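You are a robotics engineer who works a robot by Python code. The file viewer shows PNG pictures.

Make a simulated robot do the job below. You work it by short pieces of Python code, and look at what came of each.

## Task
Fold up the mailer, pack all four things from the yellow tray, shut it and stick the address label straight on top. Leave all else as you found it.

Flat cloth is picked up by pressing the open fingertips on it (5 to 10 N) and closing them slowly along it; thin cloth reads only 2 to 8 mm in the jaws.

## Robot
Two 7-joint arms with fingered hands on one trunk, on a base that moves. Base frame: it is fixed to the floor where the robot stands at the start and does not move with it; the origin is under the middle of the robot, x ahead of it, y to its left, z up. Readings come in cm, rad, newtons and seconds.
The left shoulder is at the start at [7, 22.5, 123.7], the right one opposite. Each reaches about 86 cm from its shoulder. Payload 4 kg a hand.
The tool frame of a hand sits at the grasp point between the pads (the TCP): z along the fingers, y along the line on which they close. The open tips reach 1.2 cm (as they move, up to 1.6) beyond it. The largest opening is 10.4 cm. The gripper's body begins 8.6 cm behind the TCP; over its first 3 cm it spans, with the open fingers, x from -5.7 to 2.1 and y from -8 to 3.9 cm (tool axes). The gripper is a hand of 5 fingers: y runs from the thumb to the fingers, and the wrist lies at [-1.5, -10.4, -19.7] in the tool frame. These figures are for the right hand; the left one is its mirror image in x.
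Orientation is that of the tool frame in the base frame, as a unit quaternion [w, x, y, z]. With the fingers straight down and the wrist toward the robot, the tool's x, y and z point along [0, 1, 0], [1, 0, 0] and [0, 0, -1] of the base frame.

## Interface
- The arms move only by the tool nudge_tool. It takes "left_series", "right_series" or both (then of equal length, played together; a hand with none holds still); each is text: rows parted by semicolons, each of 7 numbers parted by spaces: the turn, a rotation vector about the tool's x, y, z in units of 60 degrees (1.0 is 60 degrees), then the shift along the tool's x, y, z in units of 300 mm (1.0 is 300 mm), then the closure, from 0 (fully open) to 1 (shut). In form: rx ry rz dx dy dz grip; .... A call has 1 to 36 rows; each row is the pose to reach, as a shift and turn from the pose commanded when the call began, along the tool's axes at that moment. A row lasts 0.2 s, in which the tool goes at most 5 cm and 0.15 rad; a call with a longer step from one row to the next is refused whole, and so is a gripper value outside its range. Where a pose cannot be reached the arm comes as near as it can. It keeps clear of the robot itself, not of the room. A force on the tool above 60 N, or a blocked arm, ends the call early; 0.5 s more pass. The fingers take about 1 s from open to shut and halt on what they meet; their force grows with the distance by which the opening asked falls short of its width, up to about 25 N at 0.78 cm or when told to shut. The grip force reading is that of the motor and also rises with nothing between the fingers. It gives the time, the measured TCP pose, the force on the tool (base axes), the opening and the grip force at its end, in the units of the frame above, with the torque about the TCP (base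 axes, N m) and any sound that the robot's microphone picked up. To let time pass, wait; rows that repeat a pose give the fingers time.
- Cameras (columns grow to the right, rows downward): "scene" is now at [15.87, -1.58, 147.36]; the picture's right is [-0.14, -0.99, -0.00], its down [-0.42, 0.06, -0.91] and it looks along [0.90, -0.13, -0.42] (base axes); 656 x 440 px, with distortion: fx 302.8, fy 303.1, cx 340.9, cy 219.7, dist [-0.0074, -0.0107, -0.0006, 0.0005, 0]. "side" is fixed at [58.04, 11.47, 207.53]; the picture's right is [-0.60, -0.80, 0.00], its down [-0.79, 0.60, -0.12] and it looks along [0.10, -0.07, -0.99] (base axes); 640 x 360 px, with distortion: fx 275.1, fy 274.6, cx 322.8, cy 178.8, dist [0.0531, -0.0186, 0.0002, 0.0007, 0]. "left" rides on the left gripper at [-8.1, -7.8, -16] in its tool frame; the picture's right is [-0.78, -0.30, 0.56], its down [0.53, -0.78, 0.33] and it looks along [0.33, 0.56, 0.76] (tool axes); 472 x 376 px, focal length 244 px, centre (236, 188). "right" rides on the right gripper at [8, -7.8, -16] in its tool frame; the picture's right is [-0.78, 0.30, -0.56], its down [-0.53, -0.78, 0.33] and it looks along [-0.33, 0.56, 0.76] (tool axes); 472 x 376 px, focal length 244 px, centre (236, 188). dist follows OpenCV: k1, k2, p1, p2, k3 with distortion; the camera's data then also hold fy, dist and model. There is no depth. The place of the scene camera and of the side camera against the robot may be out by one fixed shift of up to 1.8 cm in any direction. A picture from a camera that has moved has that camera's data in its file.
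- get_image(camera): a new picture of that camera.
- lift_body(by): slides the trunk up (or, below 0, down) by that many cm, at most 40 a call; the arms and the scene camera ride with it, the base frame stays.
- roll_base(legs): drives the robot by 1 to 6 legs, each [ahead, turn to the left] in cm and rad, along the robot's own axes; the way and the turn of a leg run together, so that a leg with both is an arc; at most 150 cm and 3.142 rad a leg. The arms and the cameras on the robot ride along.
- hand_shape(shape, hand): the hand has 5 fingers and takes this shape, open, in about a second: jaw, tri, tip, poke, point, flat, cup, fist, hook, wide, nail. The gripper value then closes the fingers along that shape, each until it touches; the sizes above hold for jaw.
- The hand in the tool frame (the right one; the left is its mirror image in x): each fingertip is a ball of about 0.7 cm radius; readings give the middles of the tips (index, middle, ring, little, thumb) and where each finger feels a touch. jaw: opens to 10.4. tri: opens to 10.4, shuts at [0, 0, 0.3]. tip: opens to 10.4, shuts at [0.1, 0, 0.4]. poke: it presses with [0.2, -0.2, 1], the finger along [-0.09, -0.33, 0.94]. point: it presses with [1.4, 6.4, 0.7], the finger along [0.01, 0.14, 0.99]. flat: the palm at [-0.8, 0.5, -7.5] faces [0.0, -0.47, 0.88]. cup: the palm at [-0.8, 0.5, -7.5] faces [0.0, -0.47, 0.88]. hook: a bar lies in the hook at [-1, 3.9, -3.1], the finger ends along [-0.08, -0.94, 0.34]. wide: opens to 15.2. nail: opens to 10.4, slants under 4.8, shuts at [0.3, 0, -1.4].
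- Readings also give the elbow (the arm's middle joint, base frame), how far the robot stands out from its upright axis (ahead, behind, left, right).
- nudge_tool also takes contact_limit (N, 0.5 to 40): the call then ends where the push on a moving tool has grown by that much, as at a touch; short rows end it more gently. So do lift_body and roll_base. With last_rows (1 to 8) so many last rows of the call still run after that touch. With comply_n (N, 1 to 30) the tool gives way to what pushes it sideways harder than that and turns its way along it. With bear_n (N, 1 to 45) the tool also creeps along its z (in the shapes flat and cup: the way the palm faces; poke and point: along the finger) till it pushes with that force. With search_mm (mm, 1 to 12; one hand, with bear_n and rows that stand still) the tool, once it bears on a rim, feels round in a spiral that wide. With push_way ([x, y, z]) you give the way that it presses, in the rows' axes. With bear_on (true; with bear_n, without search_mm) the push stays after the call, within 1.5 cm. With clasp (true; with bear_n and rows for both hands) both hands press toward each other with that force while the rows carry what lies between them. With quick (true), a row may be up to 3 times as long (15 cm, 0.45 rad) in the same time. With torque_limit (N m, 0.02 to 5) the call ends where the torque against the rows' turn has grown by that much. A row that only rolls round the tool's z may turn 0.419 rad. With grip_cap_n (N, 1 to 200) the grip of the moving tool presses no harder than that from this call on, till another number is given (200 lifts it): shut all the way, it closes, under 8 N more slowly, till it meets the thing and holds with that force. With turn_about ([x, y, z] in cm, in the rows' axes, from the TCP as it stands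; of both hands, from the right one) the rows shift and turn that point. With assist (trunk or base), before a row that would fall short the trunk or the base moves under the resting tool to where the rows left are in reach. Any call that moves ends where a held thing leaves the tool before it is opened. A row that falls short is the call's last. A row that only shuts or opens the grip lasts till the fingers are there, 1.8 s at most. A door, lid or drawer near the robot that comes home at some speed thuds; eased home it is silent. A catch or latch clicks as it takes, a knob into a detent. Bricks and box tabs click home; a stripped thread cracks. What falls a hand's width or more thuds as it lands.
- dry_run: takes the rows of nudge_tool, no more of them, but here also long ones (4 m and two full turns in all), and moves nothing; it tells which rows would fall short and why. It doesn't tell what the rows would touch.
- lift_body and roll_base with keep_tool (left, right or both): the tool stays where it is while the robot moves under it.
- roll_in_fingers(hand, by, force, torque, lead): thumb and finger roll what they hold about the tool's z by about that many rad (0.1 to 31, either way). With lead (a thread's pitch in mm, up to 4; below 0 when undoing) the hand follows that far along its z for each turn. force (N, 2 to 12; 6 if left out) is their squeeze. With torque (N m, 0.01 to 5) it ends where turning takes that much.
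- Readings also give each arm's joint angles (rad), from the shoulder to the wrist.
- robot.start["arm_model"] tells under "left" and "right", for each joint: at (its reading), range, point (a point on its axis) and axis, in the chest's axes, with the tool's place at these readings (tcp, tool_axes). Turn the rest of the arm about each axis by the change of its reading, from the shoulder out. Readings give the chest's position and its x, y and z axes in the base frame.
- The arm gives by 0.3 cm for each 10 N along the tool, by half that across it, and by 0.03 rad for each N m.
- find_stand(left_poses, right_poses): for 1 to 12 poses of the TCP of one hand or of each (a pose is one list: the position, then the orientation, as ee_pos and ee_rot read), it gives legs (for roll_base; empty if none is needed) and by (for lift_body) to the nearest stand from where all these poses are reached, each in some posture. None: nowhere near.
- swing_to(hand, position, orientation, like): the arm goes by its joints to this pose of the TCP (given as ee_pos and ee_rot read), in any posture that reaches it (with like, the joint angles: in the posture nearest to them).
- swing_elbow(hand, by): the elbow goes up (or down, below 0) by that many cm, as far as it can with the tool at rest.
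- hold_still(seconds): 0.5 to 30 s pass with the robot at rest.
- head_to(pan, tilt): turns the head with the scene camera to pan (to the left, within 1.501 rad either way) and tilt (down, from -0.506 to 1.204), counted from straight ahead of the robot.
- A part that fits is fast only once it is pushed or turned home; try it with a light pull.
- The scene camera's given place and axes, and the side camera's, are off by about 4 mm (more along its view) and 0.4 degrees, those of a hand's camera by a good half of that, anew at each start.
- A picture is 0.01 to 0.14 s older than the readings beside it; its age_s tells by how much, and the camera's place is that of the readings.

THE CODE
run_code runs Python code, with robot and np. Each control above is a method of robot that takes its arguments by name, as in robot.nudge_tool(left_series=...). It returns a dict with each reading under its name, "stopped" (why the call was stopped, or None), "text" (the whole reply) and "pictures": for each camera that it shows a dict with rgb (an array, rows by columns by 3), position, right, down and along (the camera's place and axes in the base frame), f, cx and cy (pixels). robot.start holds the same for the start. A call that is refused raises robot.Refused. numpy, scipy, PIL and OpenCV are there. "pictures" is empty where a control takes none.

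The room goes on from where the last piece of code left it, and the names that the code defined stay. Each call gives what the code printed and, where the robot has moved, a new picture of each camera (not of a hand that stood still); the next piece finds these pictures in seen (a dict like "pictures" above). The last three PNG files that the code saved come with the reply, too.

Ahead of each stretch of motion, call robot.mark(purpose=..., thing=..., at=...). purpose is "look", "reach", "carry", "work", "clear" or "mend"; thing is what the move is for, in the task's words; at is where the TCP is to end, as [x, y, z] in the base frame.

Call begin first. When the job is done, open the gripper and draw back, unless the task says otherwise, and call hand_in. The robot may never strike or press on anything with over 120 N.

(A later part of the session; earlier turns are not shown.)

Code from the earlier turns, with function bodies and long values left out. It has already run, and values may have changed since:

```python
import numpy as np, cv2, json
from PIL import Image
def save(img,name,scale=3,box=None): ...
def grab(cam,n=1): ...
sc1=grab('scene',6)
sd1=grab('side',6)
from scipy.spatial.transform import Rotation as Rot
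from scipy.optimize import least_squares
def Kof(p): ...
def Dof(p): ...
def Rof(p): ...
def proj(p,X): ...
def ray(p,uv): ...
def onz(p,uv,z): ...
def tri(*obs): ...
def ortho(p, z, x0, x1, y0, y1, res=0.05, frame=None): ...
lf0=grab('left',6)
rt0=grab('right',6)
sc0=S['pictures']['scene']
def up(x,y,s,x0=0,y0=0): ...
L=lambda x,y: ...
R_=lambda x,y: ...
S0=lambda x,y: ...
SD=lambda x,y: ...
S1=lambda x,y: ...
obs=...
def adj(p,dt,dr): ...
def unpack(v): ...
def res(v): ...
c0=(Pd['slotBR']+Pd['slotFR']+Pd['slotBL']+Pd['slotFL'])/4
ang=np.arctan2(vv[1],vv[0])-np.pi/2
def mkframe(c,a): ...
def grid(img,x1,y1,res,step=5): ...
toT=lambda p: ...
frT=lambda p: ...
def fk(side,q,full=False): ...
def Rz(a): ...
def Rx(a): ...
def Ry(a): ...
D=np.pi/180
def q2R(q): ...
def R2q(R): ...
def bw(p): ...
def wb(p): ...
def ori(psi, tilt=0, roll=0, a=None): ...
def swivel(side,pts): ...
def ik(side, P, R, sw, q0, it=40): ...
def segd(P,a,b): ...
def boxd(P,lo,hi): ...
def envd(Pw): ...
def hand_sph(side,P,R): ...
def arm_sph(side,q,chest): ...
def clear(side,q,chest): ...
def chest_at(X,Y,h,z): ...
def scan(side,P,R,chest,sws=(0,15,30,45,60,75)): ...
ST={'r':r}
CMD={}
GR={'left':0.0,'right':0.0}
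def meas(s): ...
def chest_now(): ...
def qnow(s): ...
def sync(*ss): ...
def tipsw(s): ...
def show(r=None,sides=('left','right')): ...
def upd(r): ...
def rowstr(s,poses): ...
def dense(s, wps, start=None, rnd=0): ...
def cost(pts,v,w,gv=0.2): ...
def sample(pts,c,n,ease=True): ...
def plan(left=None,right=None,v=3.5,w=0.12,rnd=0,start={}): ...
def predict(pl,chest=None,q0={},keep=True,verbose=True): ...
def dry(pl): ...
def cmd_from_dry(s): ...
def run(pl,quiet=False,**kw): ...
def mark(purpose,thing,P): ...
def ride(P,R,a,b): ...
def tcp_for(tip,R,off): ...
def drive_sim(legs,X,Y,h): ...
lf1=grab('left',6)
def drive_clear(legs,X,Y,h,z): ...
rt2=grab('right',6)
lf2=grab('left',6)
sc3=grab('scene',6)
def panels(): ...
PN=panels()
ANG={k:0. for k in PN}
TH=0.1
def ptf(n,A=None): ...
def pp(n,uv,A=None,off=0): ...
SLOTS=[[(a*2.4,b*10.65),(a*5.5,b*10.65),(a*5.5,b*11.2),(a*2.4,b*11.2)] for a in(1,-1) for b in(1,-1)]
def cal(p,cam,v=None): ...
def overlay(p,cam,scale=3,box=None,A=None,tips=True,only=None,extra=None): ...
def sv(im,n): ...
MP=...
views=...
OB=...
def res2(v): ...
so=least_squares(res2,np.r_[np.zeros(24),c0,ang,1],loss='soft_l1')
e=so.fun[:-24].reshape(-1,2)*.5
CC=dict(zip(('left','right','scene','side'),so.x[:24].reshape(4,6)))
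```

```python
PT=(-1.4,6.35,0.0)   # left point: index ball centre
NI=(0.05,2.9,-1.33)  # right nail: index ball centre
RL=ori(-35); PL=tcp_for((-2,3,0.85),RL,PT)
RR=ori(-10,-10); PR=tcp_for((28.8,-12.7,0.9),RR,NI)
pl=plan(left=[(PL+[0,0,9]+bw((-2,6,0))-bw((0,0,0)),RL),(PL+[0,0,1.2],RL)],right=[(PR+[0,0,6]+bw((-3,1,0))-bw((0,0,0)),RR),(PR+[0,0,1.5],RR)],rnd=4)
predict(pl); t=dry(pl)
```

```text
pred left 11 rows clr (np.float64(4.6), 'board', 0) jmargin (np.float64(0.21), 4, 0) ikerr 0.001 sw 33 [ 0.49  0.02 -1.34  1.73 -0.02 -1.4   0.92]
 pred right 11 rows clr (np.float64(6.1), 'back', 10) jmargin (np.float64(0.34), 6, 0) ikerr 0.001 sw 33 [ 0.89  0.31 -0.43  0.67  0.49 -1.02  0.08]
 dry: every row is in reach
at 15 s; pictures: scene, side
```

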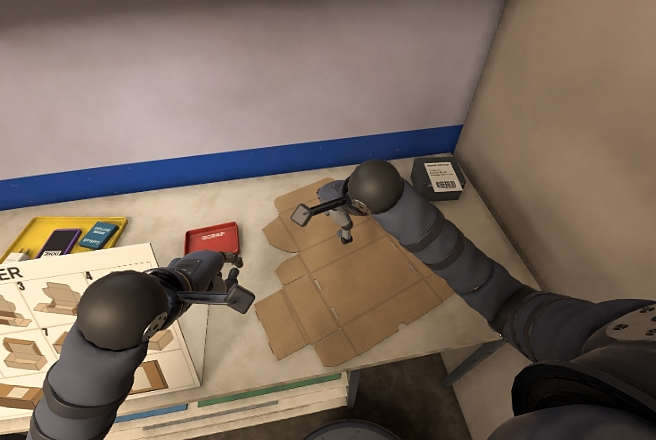

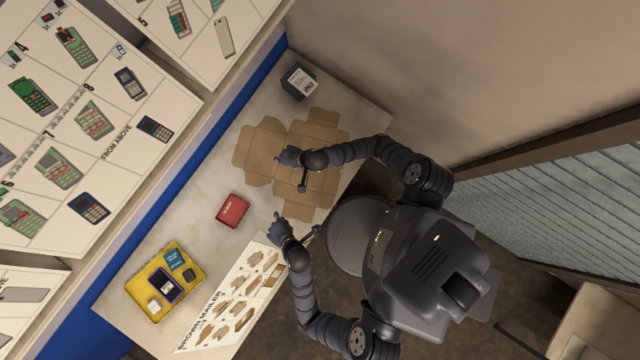

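```python
mark('reach','mailer',PR)
run(pl)
mark('work','mailer base (hold down)',PL)
def hold(s,n=7,rows=4):
    return run({s:[(CMD[s][0],CMD[s][1],GR[s])]*rows},bear_n=n,bear_on=True,push_way=(CMD[s][1].T@np.array([0,0,-1.])).tolist())
r=hold('left',8); print(r['text']); print(wb(tipsw('left')[0]),wb(tipsw('right')[[0,4]]))
p=grab('right',3); sv(overlay(p,'right',6,(150,100,350,330)),'a.png')
```

```text
t 17.8 stopped: None chest z 130.76
   left joints allow a turn about the tool's z of : [2.443, -0.175]
   right joints allow a turn about the tool's z of : [0.873, -0.349]
  left box [-6.47  7.71  2.17] err [-0.07 -0.08  0.12] rot 0.003 F [ 0.5  -0.65  0.  ] w 0.0 gf 0.0 sw 20 clr 12.8 table q [ 0.34 -0.03 -1.2   1.74 -0.12 -1.4   0.74]
  right box [ 25.69 -12.38   1.46] err [-0.06 -0.17 -0.13] rot 0.002 F [-0.27  0.47 -0.4 ] w 4.65 gf 0.1 sw 30 clr 6.3 back q [ 0.87  0.31 -0.38  0.69  0.46 -1.04  0.07]
t 18.9 stopped: None chest z 130.76
   left_mean force : [0.12, -0.2, 0.0]
   left_still pressing with : 8
   right_mean force : [-0.07, 0.05, 0.21]
   left joints allow a turn about the tool's z of : [2.443, -0.175]
  left box [-6.51  7.54  0.75] err [-0.02 -0.17 -0.09] rot 0.000 F [0.57 0.57 0.2 ] w 0.0 gf 0.0 sw 20 clr 11.4 table q [ 0.33 -0.02 -1.21  1.7  -0.13 -1.35  0.75]
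  right box [ 25.67 -12.41   1.46] err [-0.08 -0.2  -0.13] rot 0.004 F [-0.47 -0.27  0.2 ] w 4.65 gf 0.1 sw 30 clr 6.3 back q [ 0.87  0.31 -0.39  0.7   0.45 -1.04  0.07]
clock: 18.9
left_ee_pos: [68.88, 5.39, 86.09]
left_ee_rot: [0.001, 0.687, 0.726, -0.001]
left_contact_force: [0.1, 0.8, 0.2]
left_mean force: [0.12, -0.2, 0.0]
left_still pressing with: 8
left_wrist_torque: [-0.03, 0.02, -0.01]
left_grip_width: 0.0
left_gripper_force: 0.0
left_shape: point
left_fingertips: [[-1.39, 6.28, 0.01], [0.85, -0.72, -5.76], [2.52, -1.11, -6.22], [3.75, -0.99, -6.68], [-1.85, 3.11, -2.74]]
left_joint angles: [0.325, -0.023, -1.206, 1.703, -0.134, -1.354, 0.754]
left_elbow: [34.66, 26.09, 99.75]
right_ee_pos: [106.5, 9.68, 86.8]
right_ee_rot: [-0.043, 0.512, 0.855, -0.075]
right_contact_force: [-0.2, -0.5, 0.2]
right_mean force: [-0.07, 0.05, 0.21]
right_wrist_torque: [0.02, -0.01, 0.02]
right_grip_width: 4.65
right_gripper_force: 0.1
right_shape: nail
right_fingertips: [[0.06, 2.96, -1.41], [-0.89, -0.41, -4.76], [-2.48, -0.72, -5.46], [-3.69, -0.83, -6.02], [0.17, -3.13, -1.43]]
right_joint angles: [0.873, 0.309, -0.386, 0.698, 0.454, -1.038, 0.075]
right_elbow: [74.67, -10.38, 111.68]
left joints allow a turn about the tool's z of: [2.443, -0.175]
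trunk travel left (down, up): [-80.2, 13.8]
robot x, y, heading: [29.81, -0.75, 0.562]
stands out: [77.8, 27.0, 30.8, 38.8]
chest position: [29.91, -0.67, 130.76]
chest axes: [[0.8473, 0.531, -0.0002], [-0.531, 0.8473, 0.0002], [0.0003, 0.0, 1.0]]
head pan, tilt: [-0.421, 0.878]
[-2.18  2.79  0.74] [[ 28.79 -12.91   2.34]
 [ 22.91 -11.74   3.41]]
at 19 s; pictures: scene, right, left, side, a.png
```

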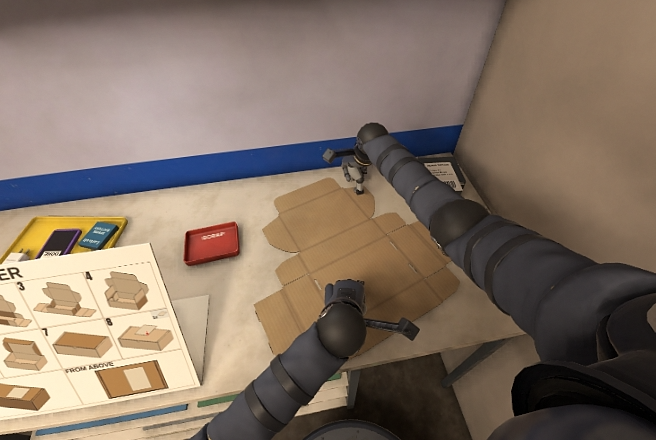

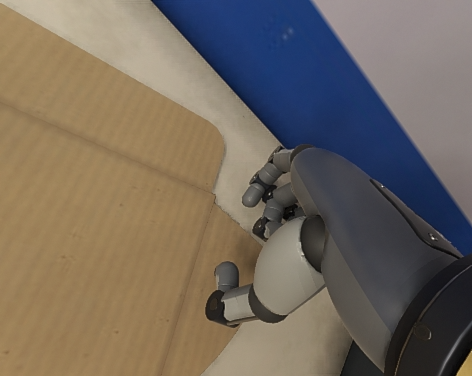

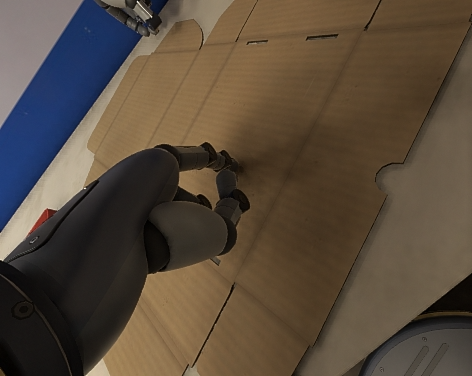

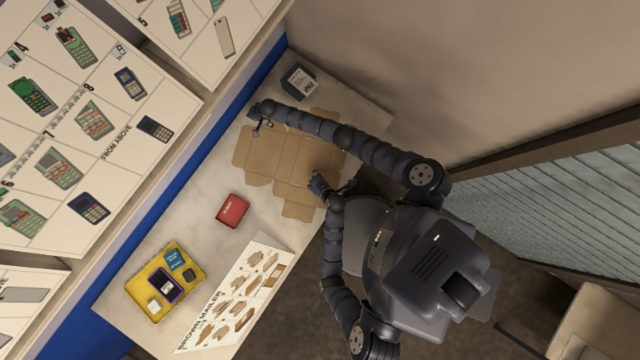

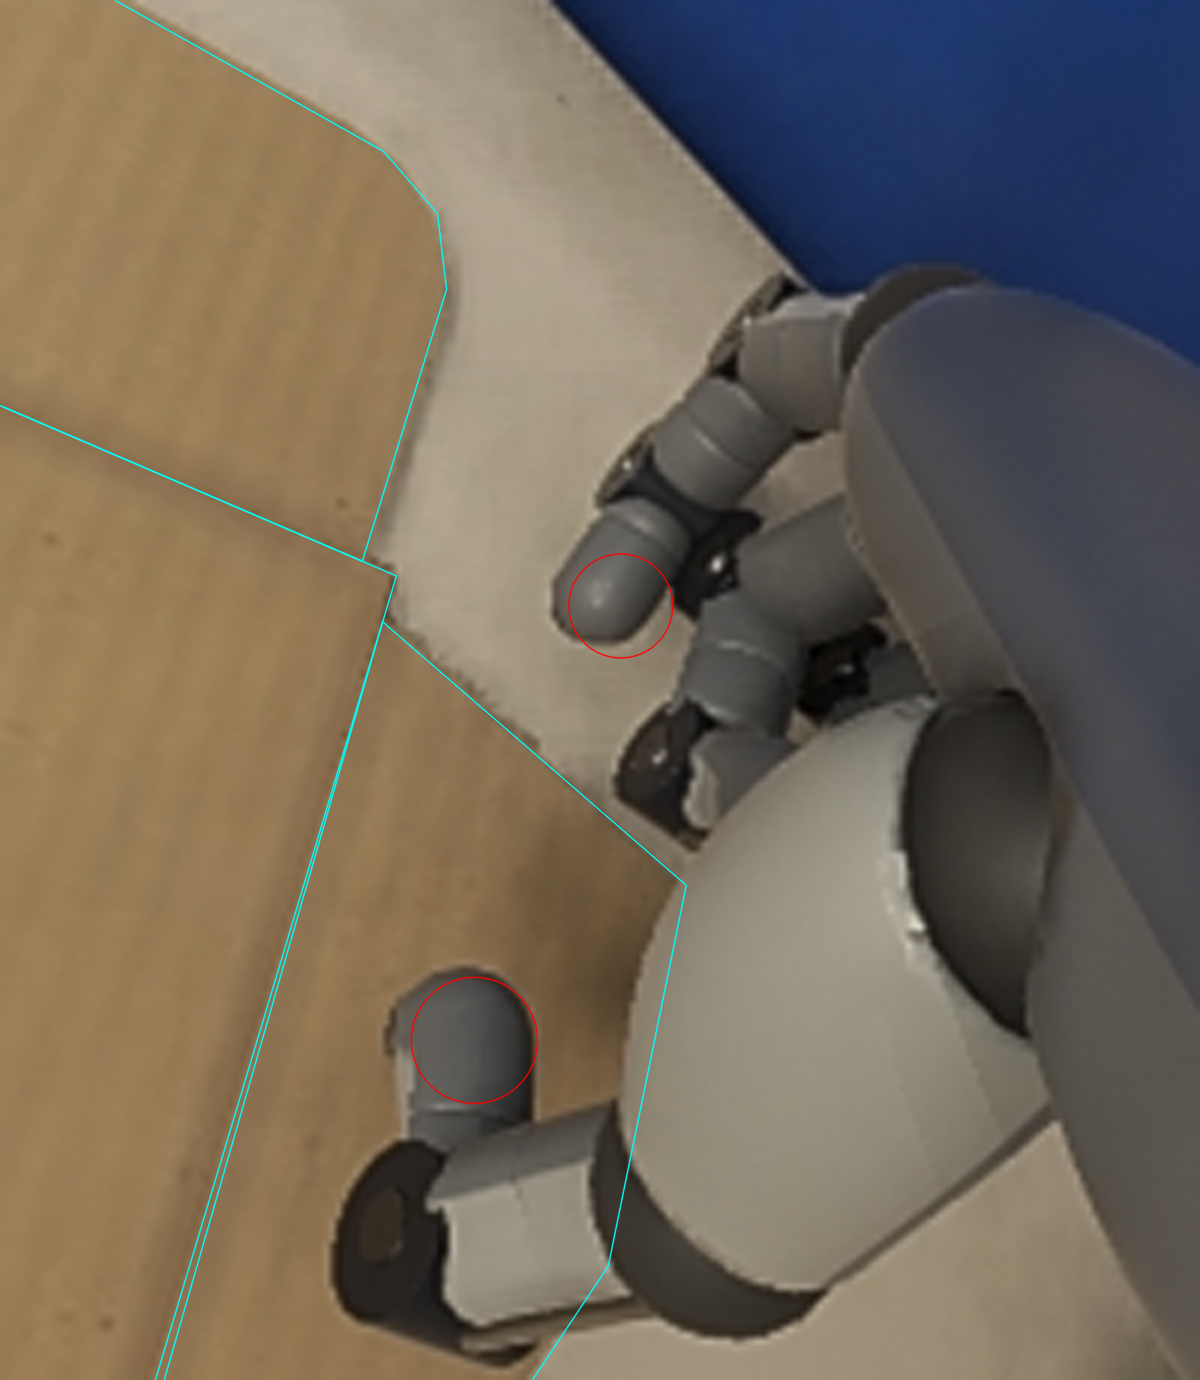

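```python
mark('reach','mailer lid edge',PR)
r=run(plan(right=[(PR+[0,0,-0.8],RR)],v=0.5),contact_limit=2.5); print(wb(tipsw('left')[0]),wb(tipsw('right')[[0,4]])); print(r['right_fingertips'],r['left_fingertips'])
p=grab('right',3); sv(overlay(p,'right',6,(150,100,350,330)),'a.png')
p=grab('left',3); sv(overlay(p,'left',10,(90,0,210,80)),'b.png')
```

```text
t 20.6 stopped: None chest z 130.68
   left_still pressing with : 8
   left_touch : [[-1.48, 6.49, 0.57], None, None, None, None]
   right_touch : [[0.4, 3.0, -0.71], None, None, None, None]
   right joints allow a turn about the tool's z of : [0.698, -0.349]
  left box [-6.48  7.5   0.26] err [ 0.01 -0.21 -0.58] rot 0.019 F [-0.85  1.82  7.4 ] w 0.0 gf 0.1 sw 20 clr 10.8 table q [ 0.32 -0.02 -1.21  1.7  -0.15 -1.32  0.76]
  right box [ 25.63 -12.28  -0.62] err [-0.12 -0.07  0.09] rot 0.006 F [-0.22  0.69  0.9 ] w 4.66 gf 0.1 sw 30 clr 6.2 back q [ 0.89  0.28 -0.39  0.58  0.46 -0.95  0.04]
[-2.16  2.74  0.37] [[ 28.75 -12.77   0.27]
 [ 22.87 -11.61   1.32]]
[[0.06, 2.96, -1.41], [-0.89, -0.41, -4.76], [-2.48, -0.72, -5.46], [-3.69, -0.83, -6.02], [0.17, -3.13, -1.43]] [[-1.39, 6.28, 0.01], [0.85, -0.72, -5.76], [2.52, -1.11, -6.22], [3.75, -0.99, -6.68], [-1.85, 3.11, -2.74]]
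at 21 s; pictures: scene, right, left, side, a.png, b.png
```

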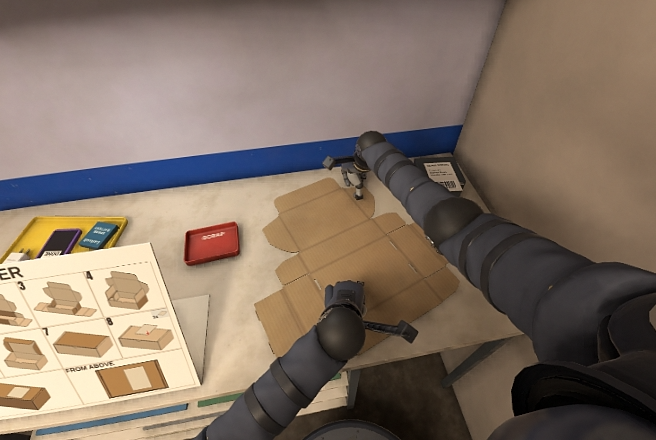

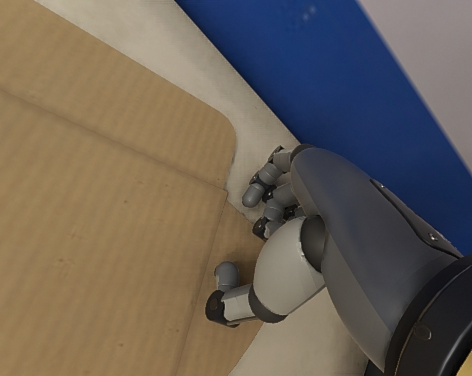

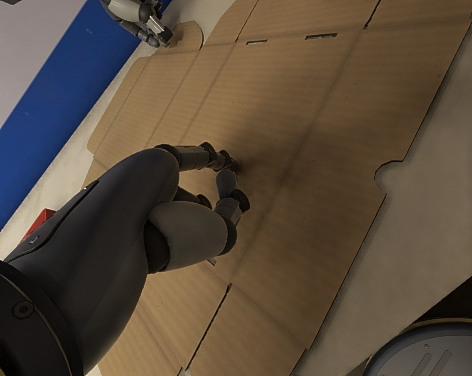

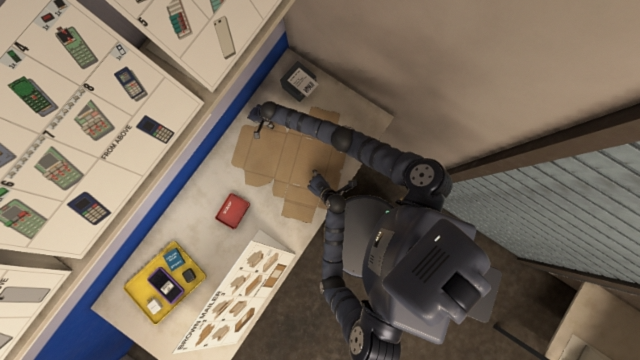

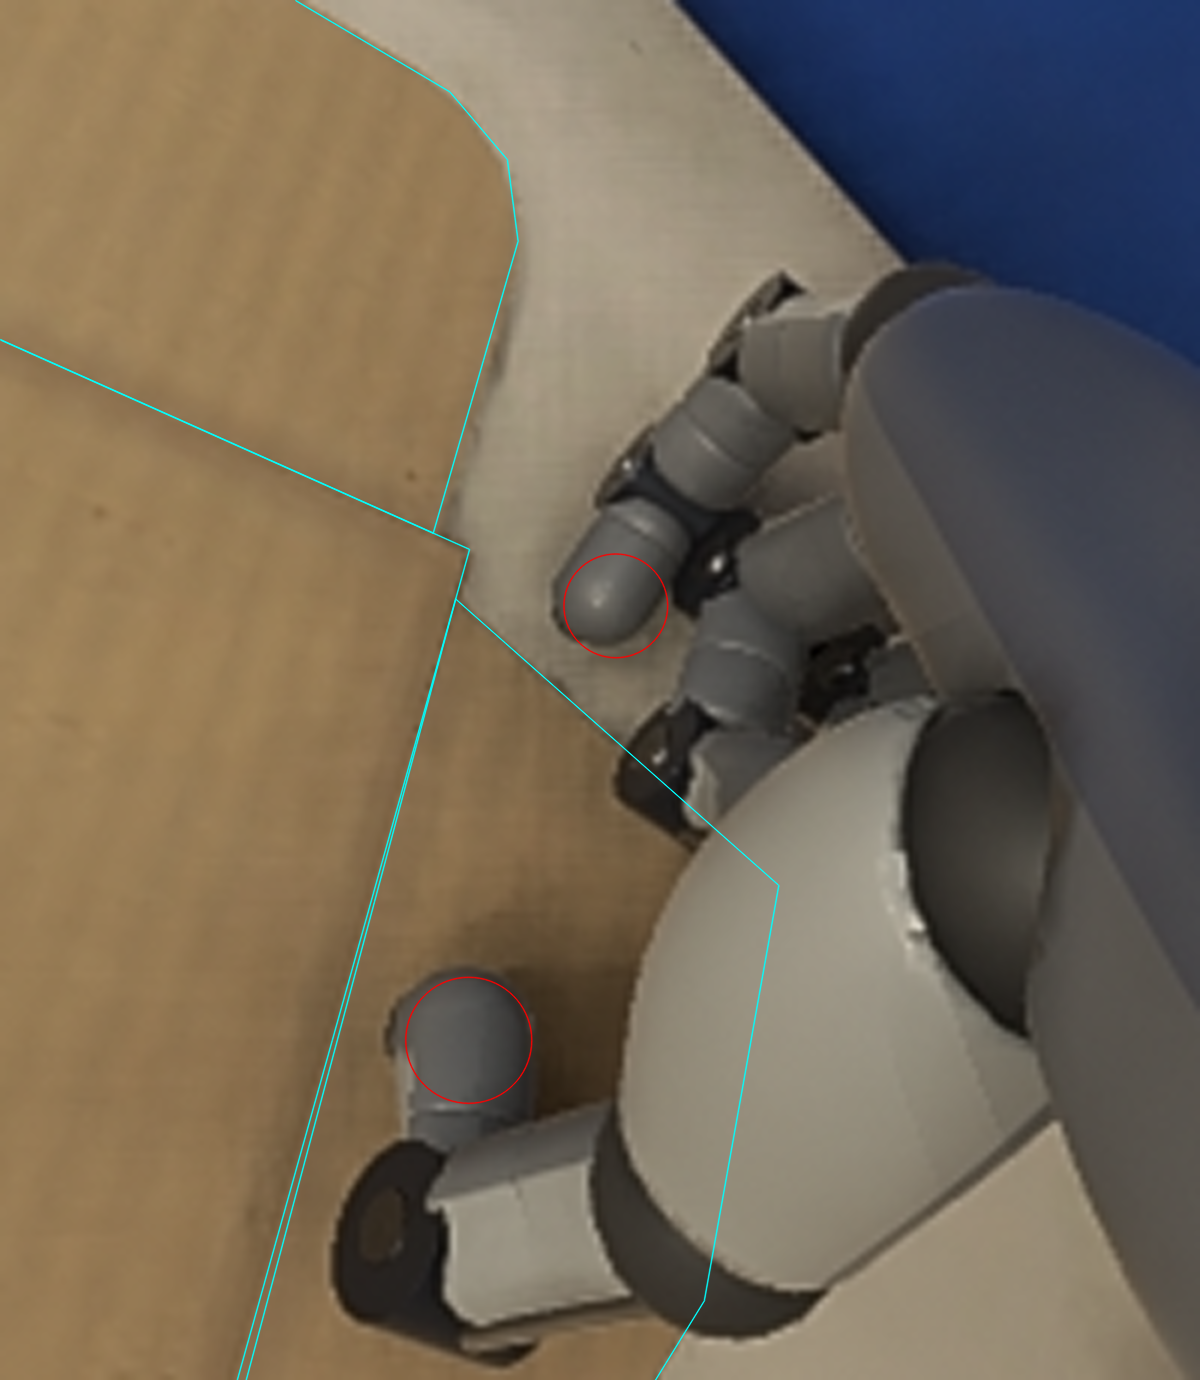

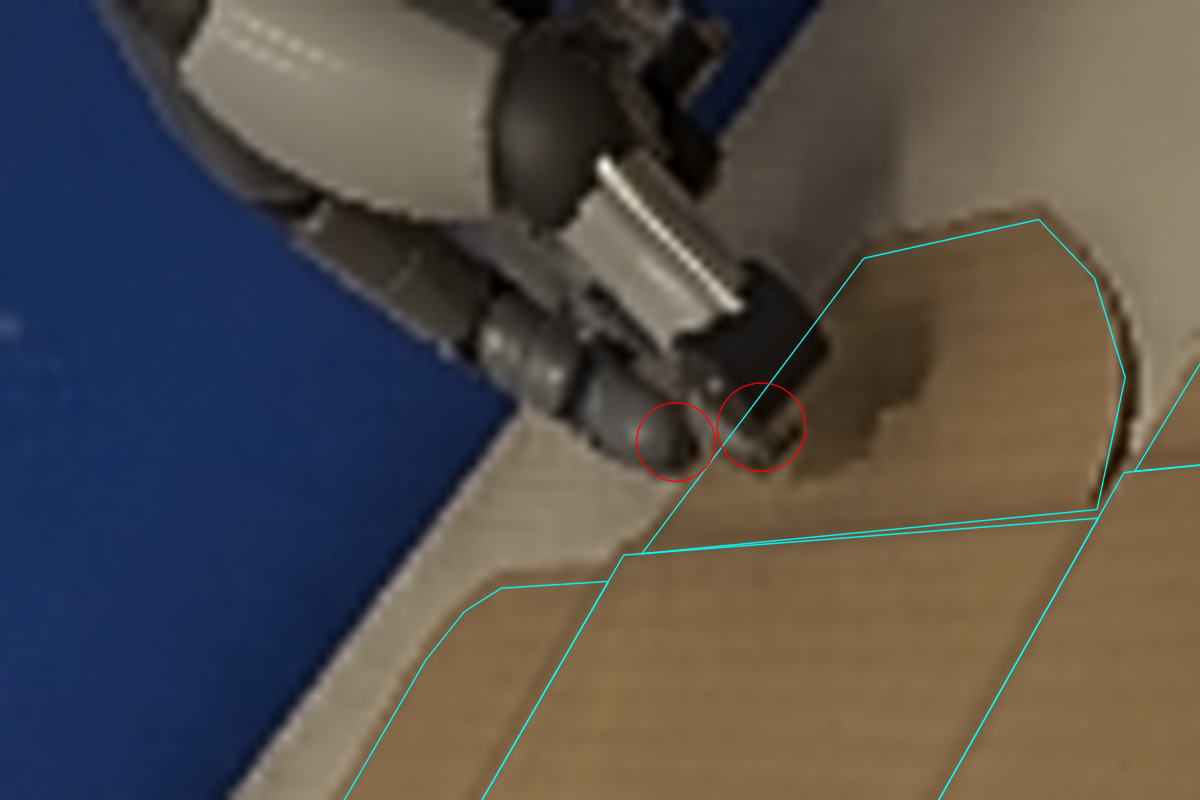

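```python
so=least_squares(lambda v:np.r_[res2(v),(v[26]-85.17)/0.02],so.x,loss='soft_l1'); print(so.x[24:27],so.x[27]/D,round(so.x[28],4),np.std(so.fun[:-25])*.5)
CC=dict(zip(('left','right','scene','side'),so.x[:24].reshape(4,6)))
BOX={'c':np.array([so.x[24],so.x[25],85.0]),'a':so.x[27]}; ZTAB=85.0
def touches(s):
    t=ST['r'].get(s+'_touch'); P,R=meas(s)
    return None if t is None else [None if x is None else (x,np.round(wb(P+R@np.array(x)),2).tolist()) for x in t]
def bv(d): return Rz(BOX['a'])@np.array(d,float)
print(wb(tipsw('right')[0]),touches('right'),touches('left'))
P0,R0=CMD['right']
mark('work','mailer lid edge (nail under)',P0+bv((-1.3,0.25,0)))
rows=[(P0,R0,0.56)]*2+[(P0+bv((-1.3,0.25,0))*t,R0,0.56) for t in np.linspace(0.15,1,7)]+[(P0+bv((-1.3,0.25,0)),R0,0.56)]*2
r=run({'right':rows},bear_n=3,push_way=(R0.T@np.array([0,0,-1.])).tolist())
print(wb(tipsw('right')[0]),touches('right'),touches('left'))
p=grab('right',3); sv(overlay(p,'right',8,(190,140,310,260)),'a.png')
p=grab('left',3); sv(overlay(p,'left',10,(90,0,210,80)),'b.png')
```

```text
[78.75  3.5  85.17] 38.31301971316956 0.9966 0.47578357214986416
[ 28.69 -12.72   0.61] [([0.4, 3.0, -0.71], [28.67, -12.37, -0.09]), None, None, None, None] [([-1.48, 6.49, 0.57], [-2.09, 2.59, 0.16]), None, None, None, None]
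t 23.3 stopped: None chest z 130.68
   left_mean force : [-0.59, 0.5, 8.22]
   left_still pressing with : 8
   left_touch : [[-1.37, 6.47, 0.51], None, None, None, None]
   right_mean force : [3.85, 1.98, 2.76]
   right_touch : [[0.19, 2.83, -0.76], None, None, None, None]
   right joints allow a turn about the tool's z of : [0.873, -0.524]
  left box [-6.47  7.56  0.78] err [ 0.08 -0.22 -0.4 ] rot 0.026 F [-0.8   0.76  9.1 ] w 0.0 gf 0.1 sw 20 clr 10.7 table q [ 0.31 -0.01 -1.21  1.7  -0.15 -1.31  0.77]
  right box [ 24.53 -12.08  -0.14] err [ 0.13 -0.05  0.2 ] rot 0.000 F [ 5.08 -1.47  2.9 ] w 4.7 gf 0.1 sw 31 clr 7.3 back q [ 0.82  0.31 -0.38  0.73  0.45 -1.01  0.09]
[ 27.87 -12.65   0.69] [([0.19, 2.83, -0.76], [27.43, -12.4, 0.14]), None, None, None, None] [([-1.37, 6.47, 0.51], [-1.97, 2.7, 0.45]), None, None, None, None]
at 23 s; pictures: scene, right, side, a.png, b.png
```

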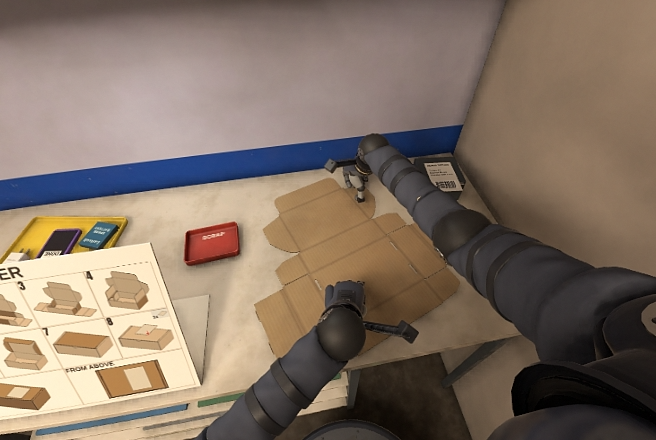

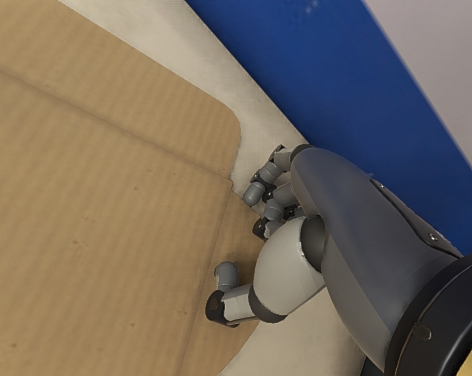

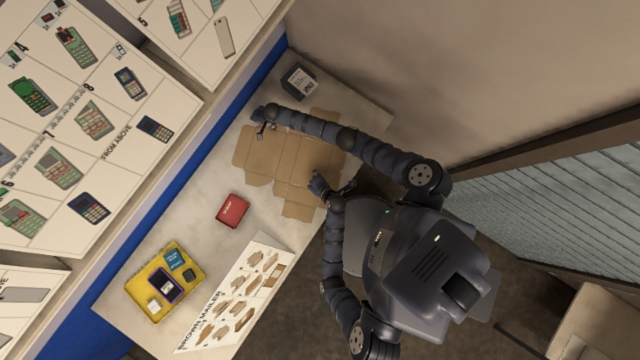

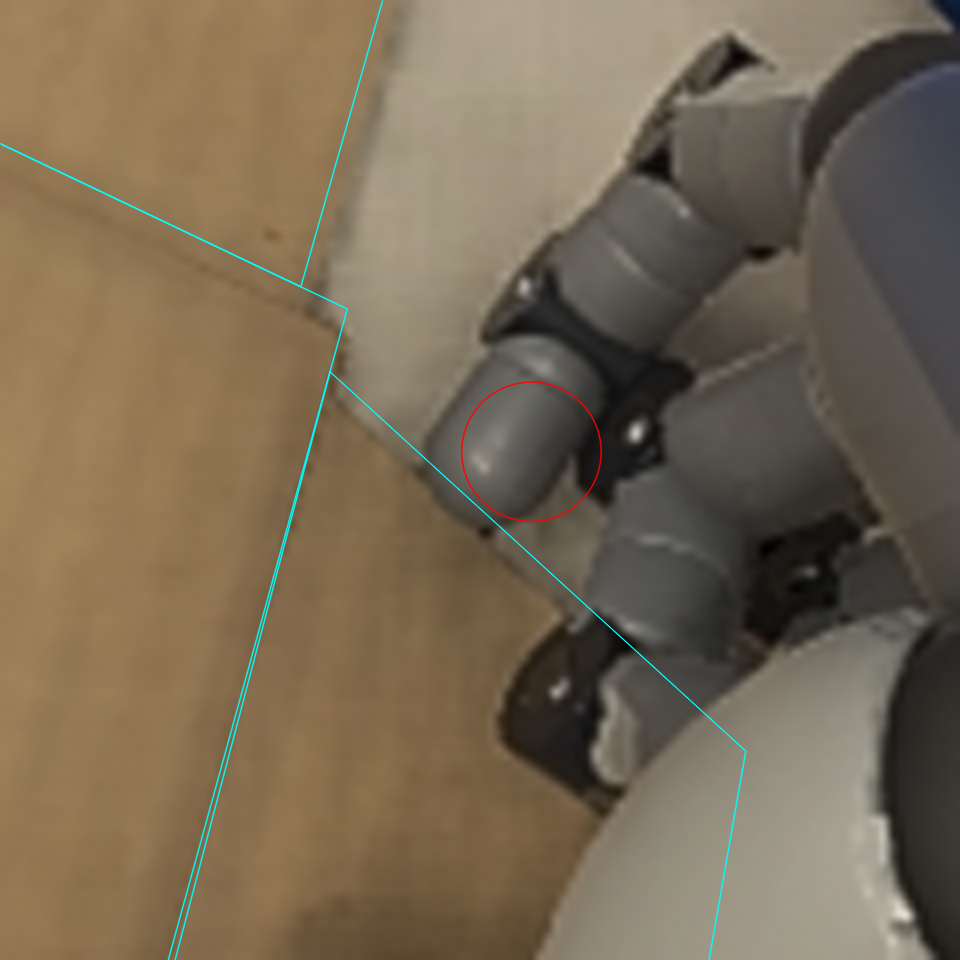

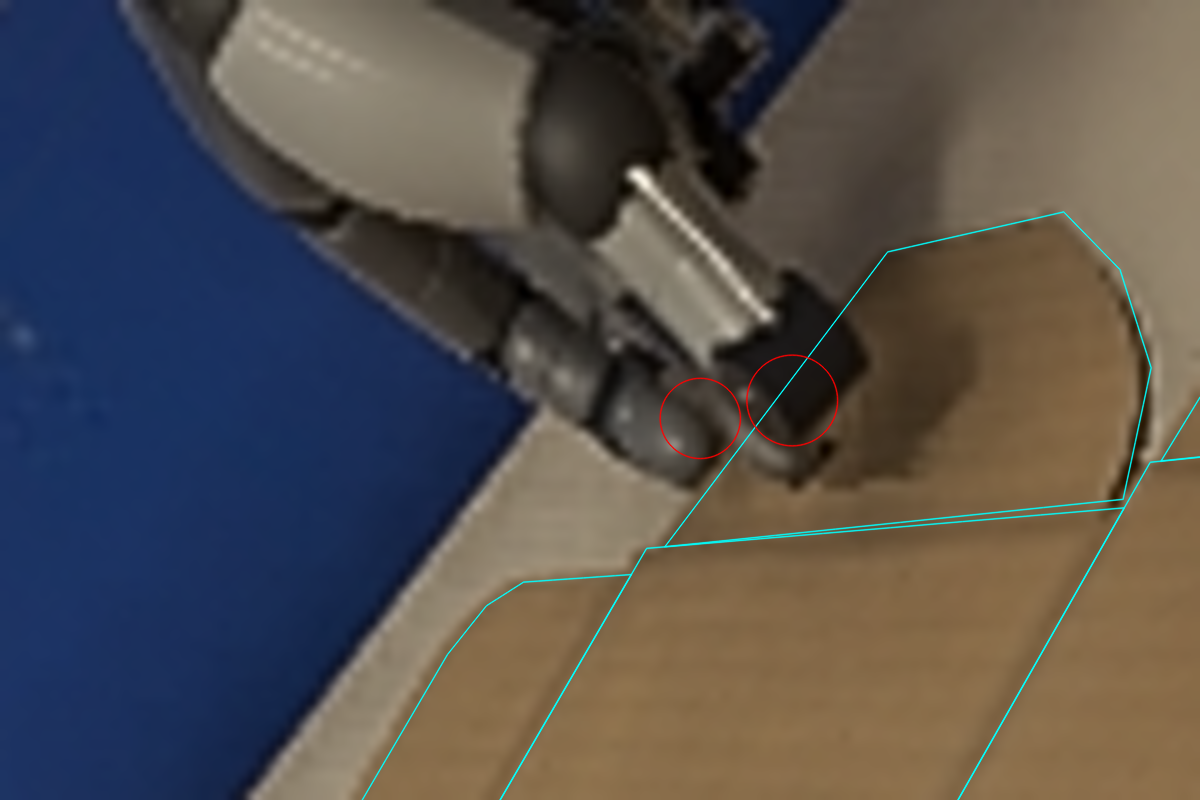

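```python
P0,R0=CMD['right']; OFFC=np.array([0.1,2.7,-0.8]); C0=wb(P0+R0@OFFC); print(C0)
def lidarc(th,dr,tilt):
    r_=C0[0]-7.3-dr; c=np.array([7.3+r_*np.cos(th*D)-C0[2]*np.sin(th*D),C0[1],r_*np.sin(th*D)+C0[2]*np.cos(th*D)])
    R=Rz(BOX['a'])@Ry(-tilt*D)@Rz(-BOX['a'])@R0
    return (bw(c)-R@OFFC,R,0.56)
mark('work','mailer back wall and lid (raise)',lidarc(12,0.3,0)[0])
rows=[lidarc(th,np.interp(th,[0,2,12],[0,0.1,0.3]),0) for th in (0.7,1.6,3,5,7.5,10,12)]
r=run({'right':rows}); print(touches('right'))
p=grab('right',3); save(p['rgb'],'a.png',8,(190,140,310,260))
```

```text
[ 27.16 -12.42   0.  ]
t 25.8 stopped: None chest z 130.68
   left_still pressing with : 8
   left_touch : [[-1.49, 6.47, 0.52], None, None, None, None]
   right joints allow a turn about the tool's z of : [1.047, -0.698]
  left box [-6.66  7.58  0.63] err [-0.11 -0.2  -0.55] rot 0.024 F [-2.48  1.7   7.7 ] w 9.6 gf 0.0 sw 20 clr 10.6 table q [ 0.31 -0.01 -1.21  1.7  -0.15 -1.32  0.76]
  right box [ 23.71 -12.02   3.65] err [ 0.04  0.01 -0.08] rot 0.008 F [-0.29 -0.53  0.2 ] w 4.59 gf 0.1 sw 31 clr 8.1 back q [ 0.79  0.36 -0.37  0.92  0.45 -1.15  0.13]
None
at 26 s; pictures: scene, right, left, side, a.png
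```

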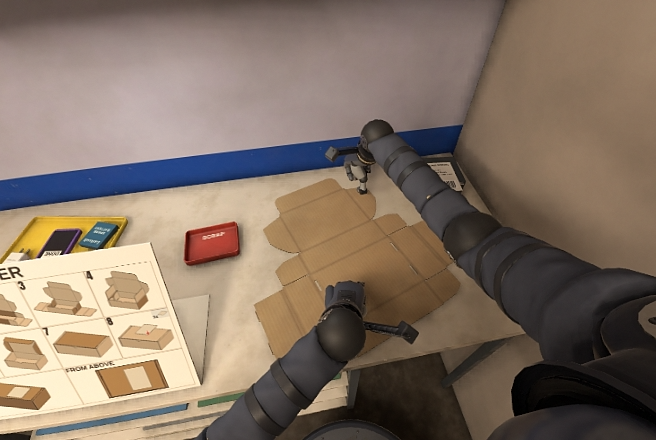

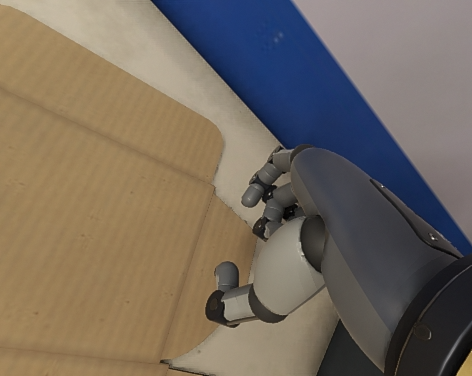

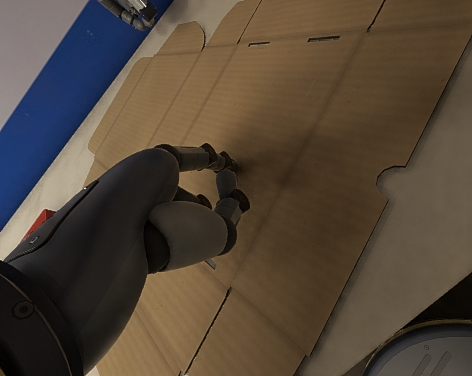

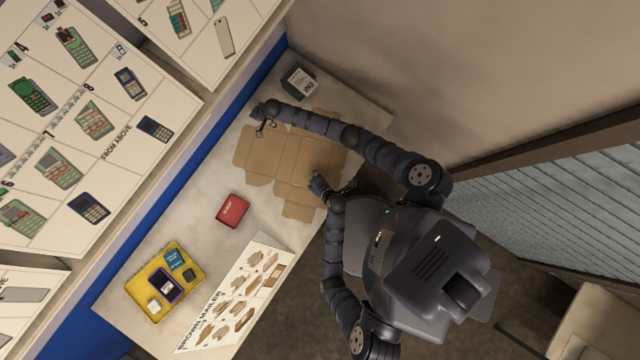

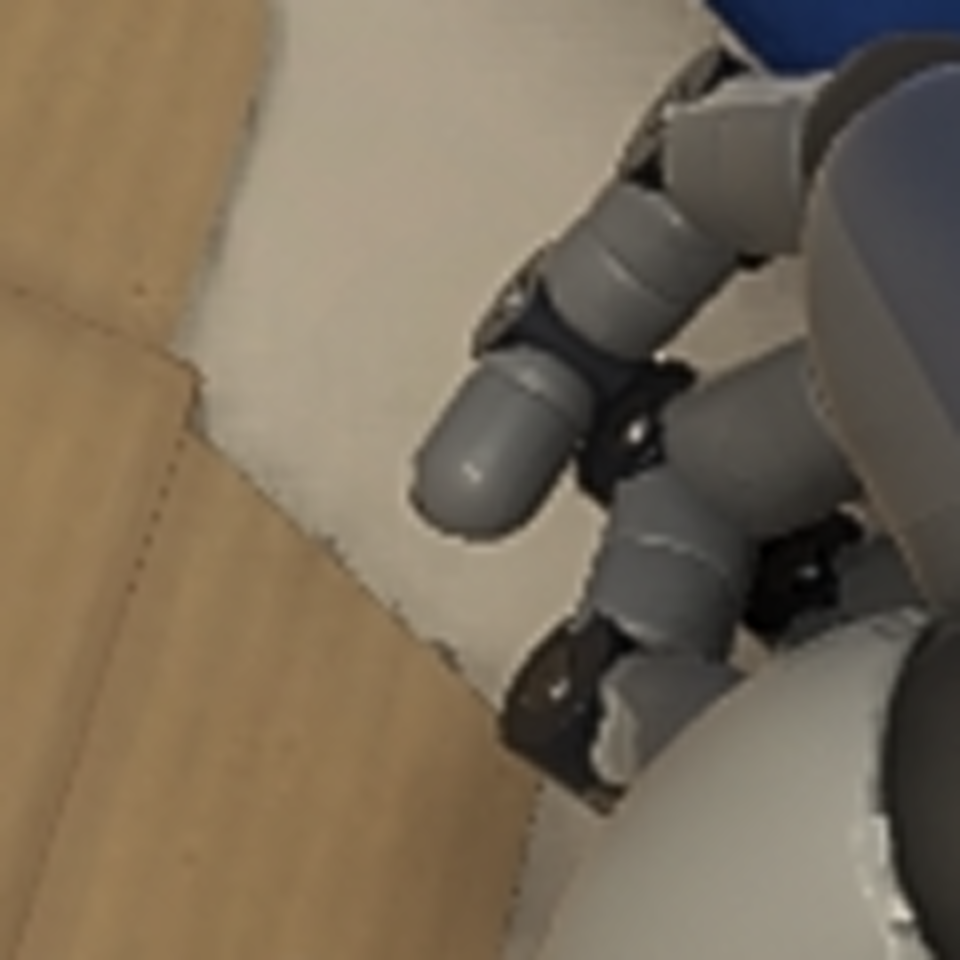

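```python
rt3=grab('right',4); lf3=grab('left',4)
sv(overlay(rt3,'right',3),'a.png'); sv(overlay(lf3,'left',3),'b.png')
def tool_pt(p,uv,x,s='right'):
    q=cal(p,s); P,R=meas(s); o=R.T@(q['position']-P); d=R.T@ray(q,uv)[0]; return o+d*(x-o[0])/d[0]
for n,(x,y),xx in [('thumb tip',(270,978),0.05),('thumb distal base',(275,1075),0.05),('thumb IP cap',(170,1200),0.9),('nail bump',(178,975),0.3),('idx tip',(412,500),0.1),('idx distal base',(460,425),0.1),('DIP cap',(445,350),0.85),('PIP cap',(580,175),0.95)]:
    print(n,tool_pt(rt3,up(x,y,7,190,130),xx))
for n,(x,y),xx in [('jaw thumb tip',(165,1330),0.0),('nailend1',(100,1408),0.4),('nailend2',(208,1418),-0.4),('IP cap',(232,1235),0.85),('idx',(478,330),0.6),('DIP',(490,285),1.35),('PIP',(585,245),1.5)]:
    print(n,tool_pt(rt3,up(x,y,7,175,130),xx))
save(rt3['rgb'],'c.png',16,(195,250,265,335))
```

```text
thumb tip [ 0.05 -2.85 -1.  ]
thumb distal base [ 0.05 -3.83 -1.66]
thumb IP cap [ 0.9  -5.24 -2.09]
nail bump [ 0.3  -2.8   0.45]
idx tip [ 0.1   3.   -0.79]
idx distal base [ 0.1   3.9  -1.34]
DIP cap [ 0.85  4.3  -1.81]
PIP cap [ 0.95  5.9  -3.75]
jaw thumb tip [ 0.   -6.15  0.9 ]
nailend1 [ 0.4  -6.94  0.82]
nailend2 [-0.4  -6.72  0.26]
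IP cap [ 0.85 -5.52 -1.46]
idx [0.6  6.12 0.84]
DIP [ 1.35  5.55 -0.68]
PIP [ 1.5   4.77 -3.05]
at 26 s; pictures: a.png, b.png, c.png
```

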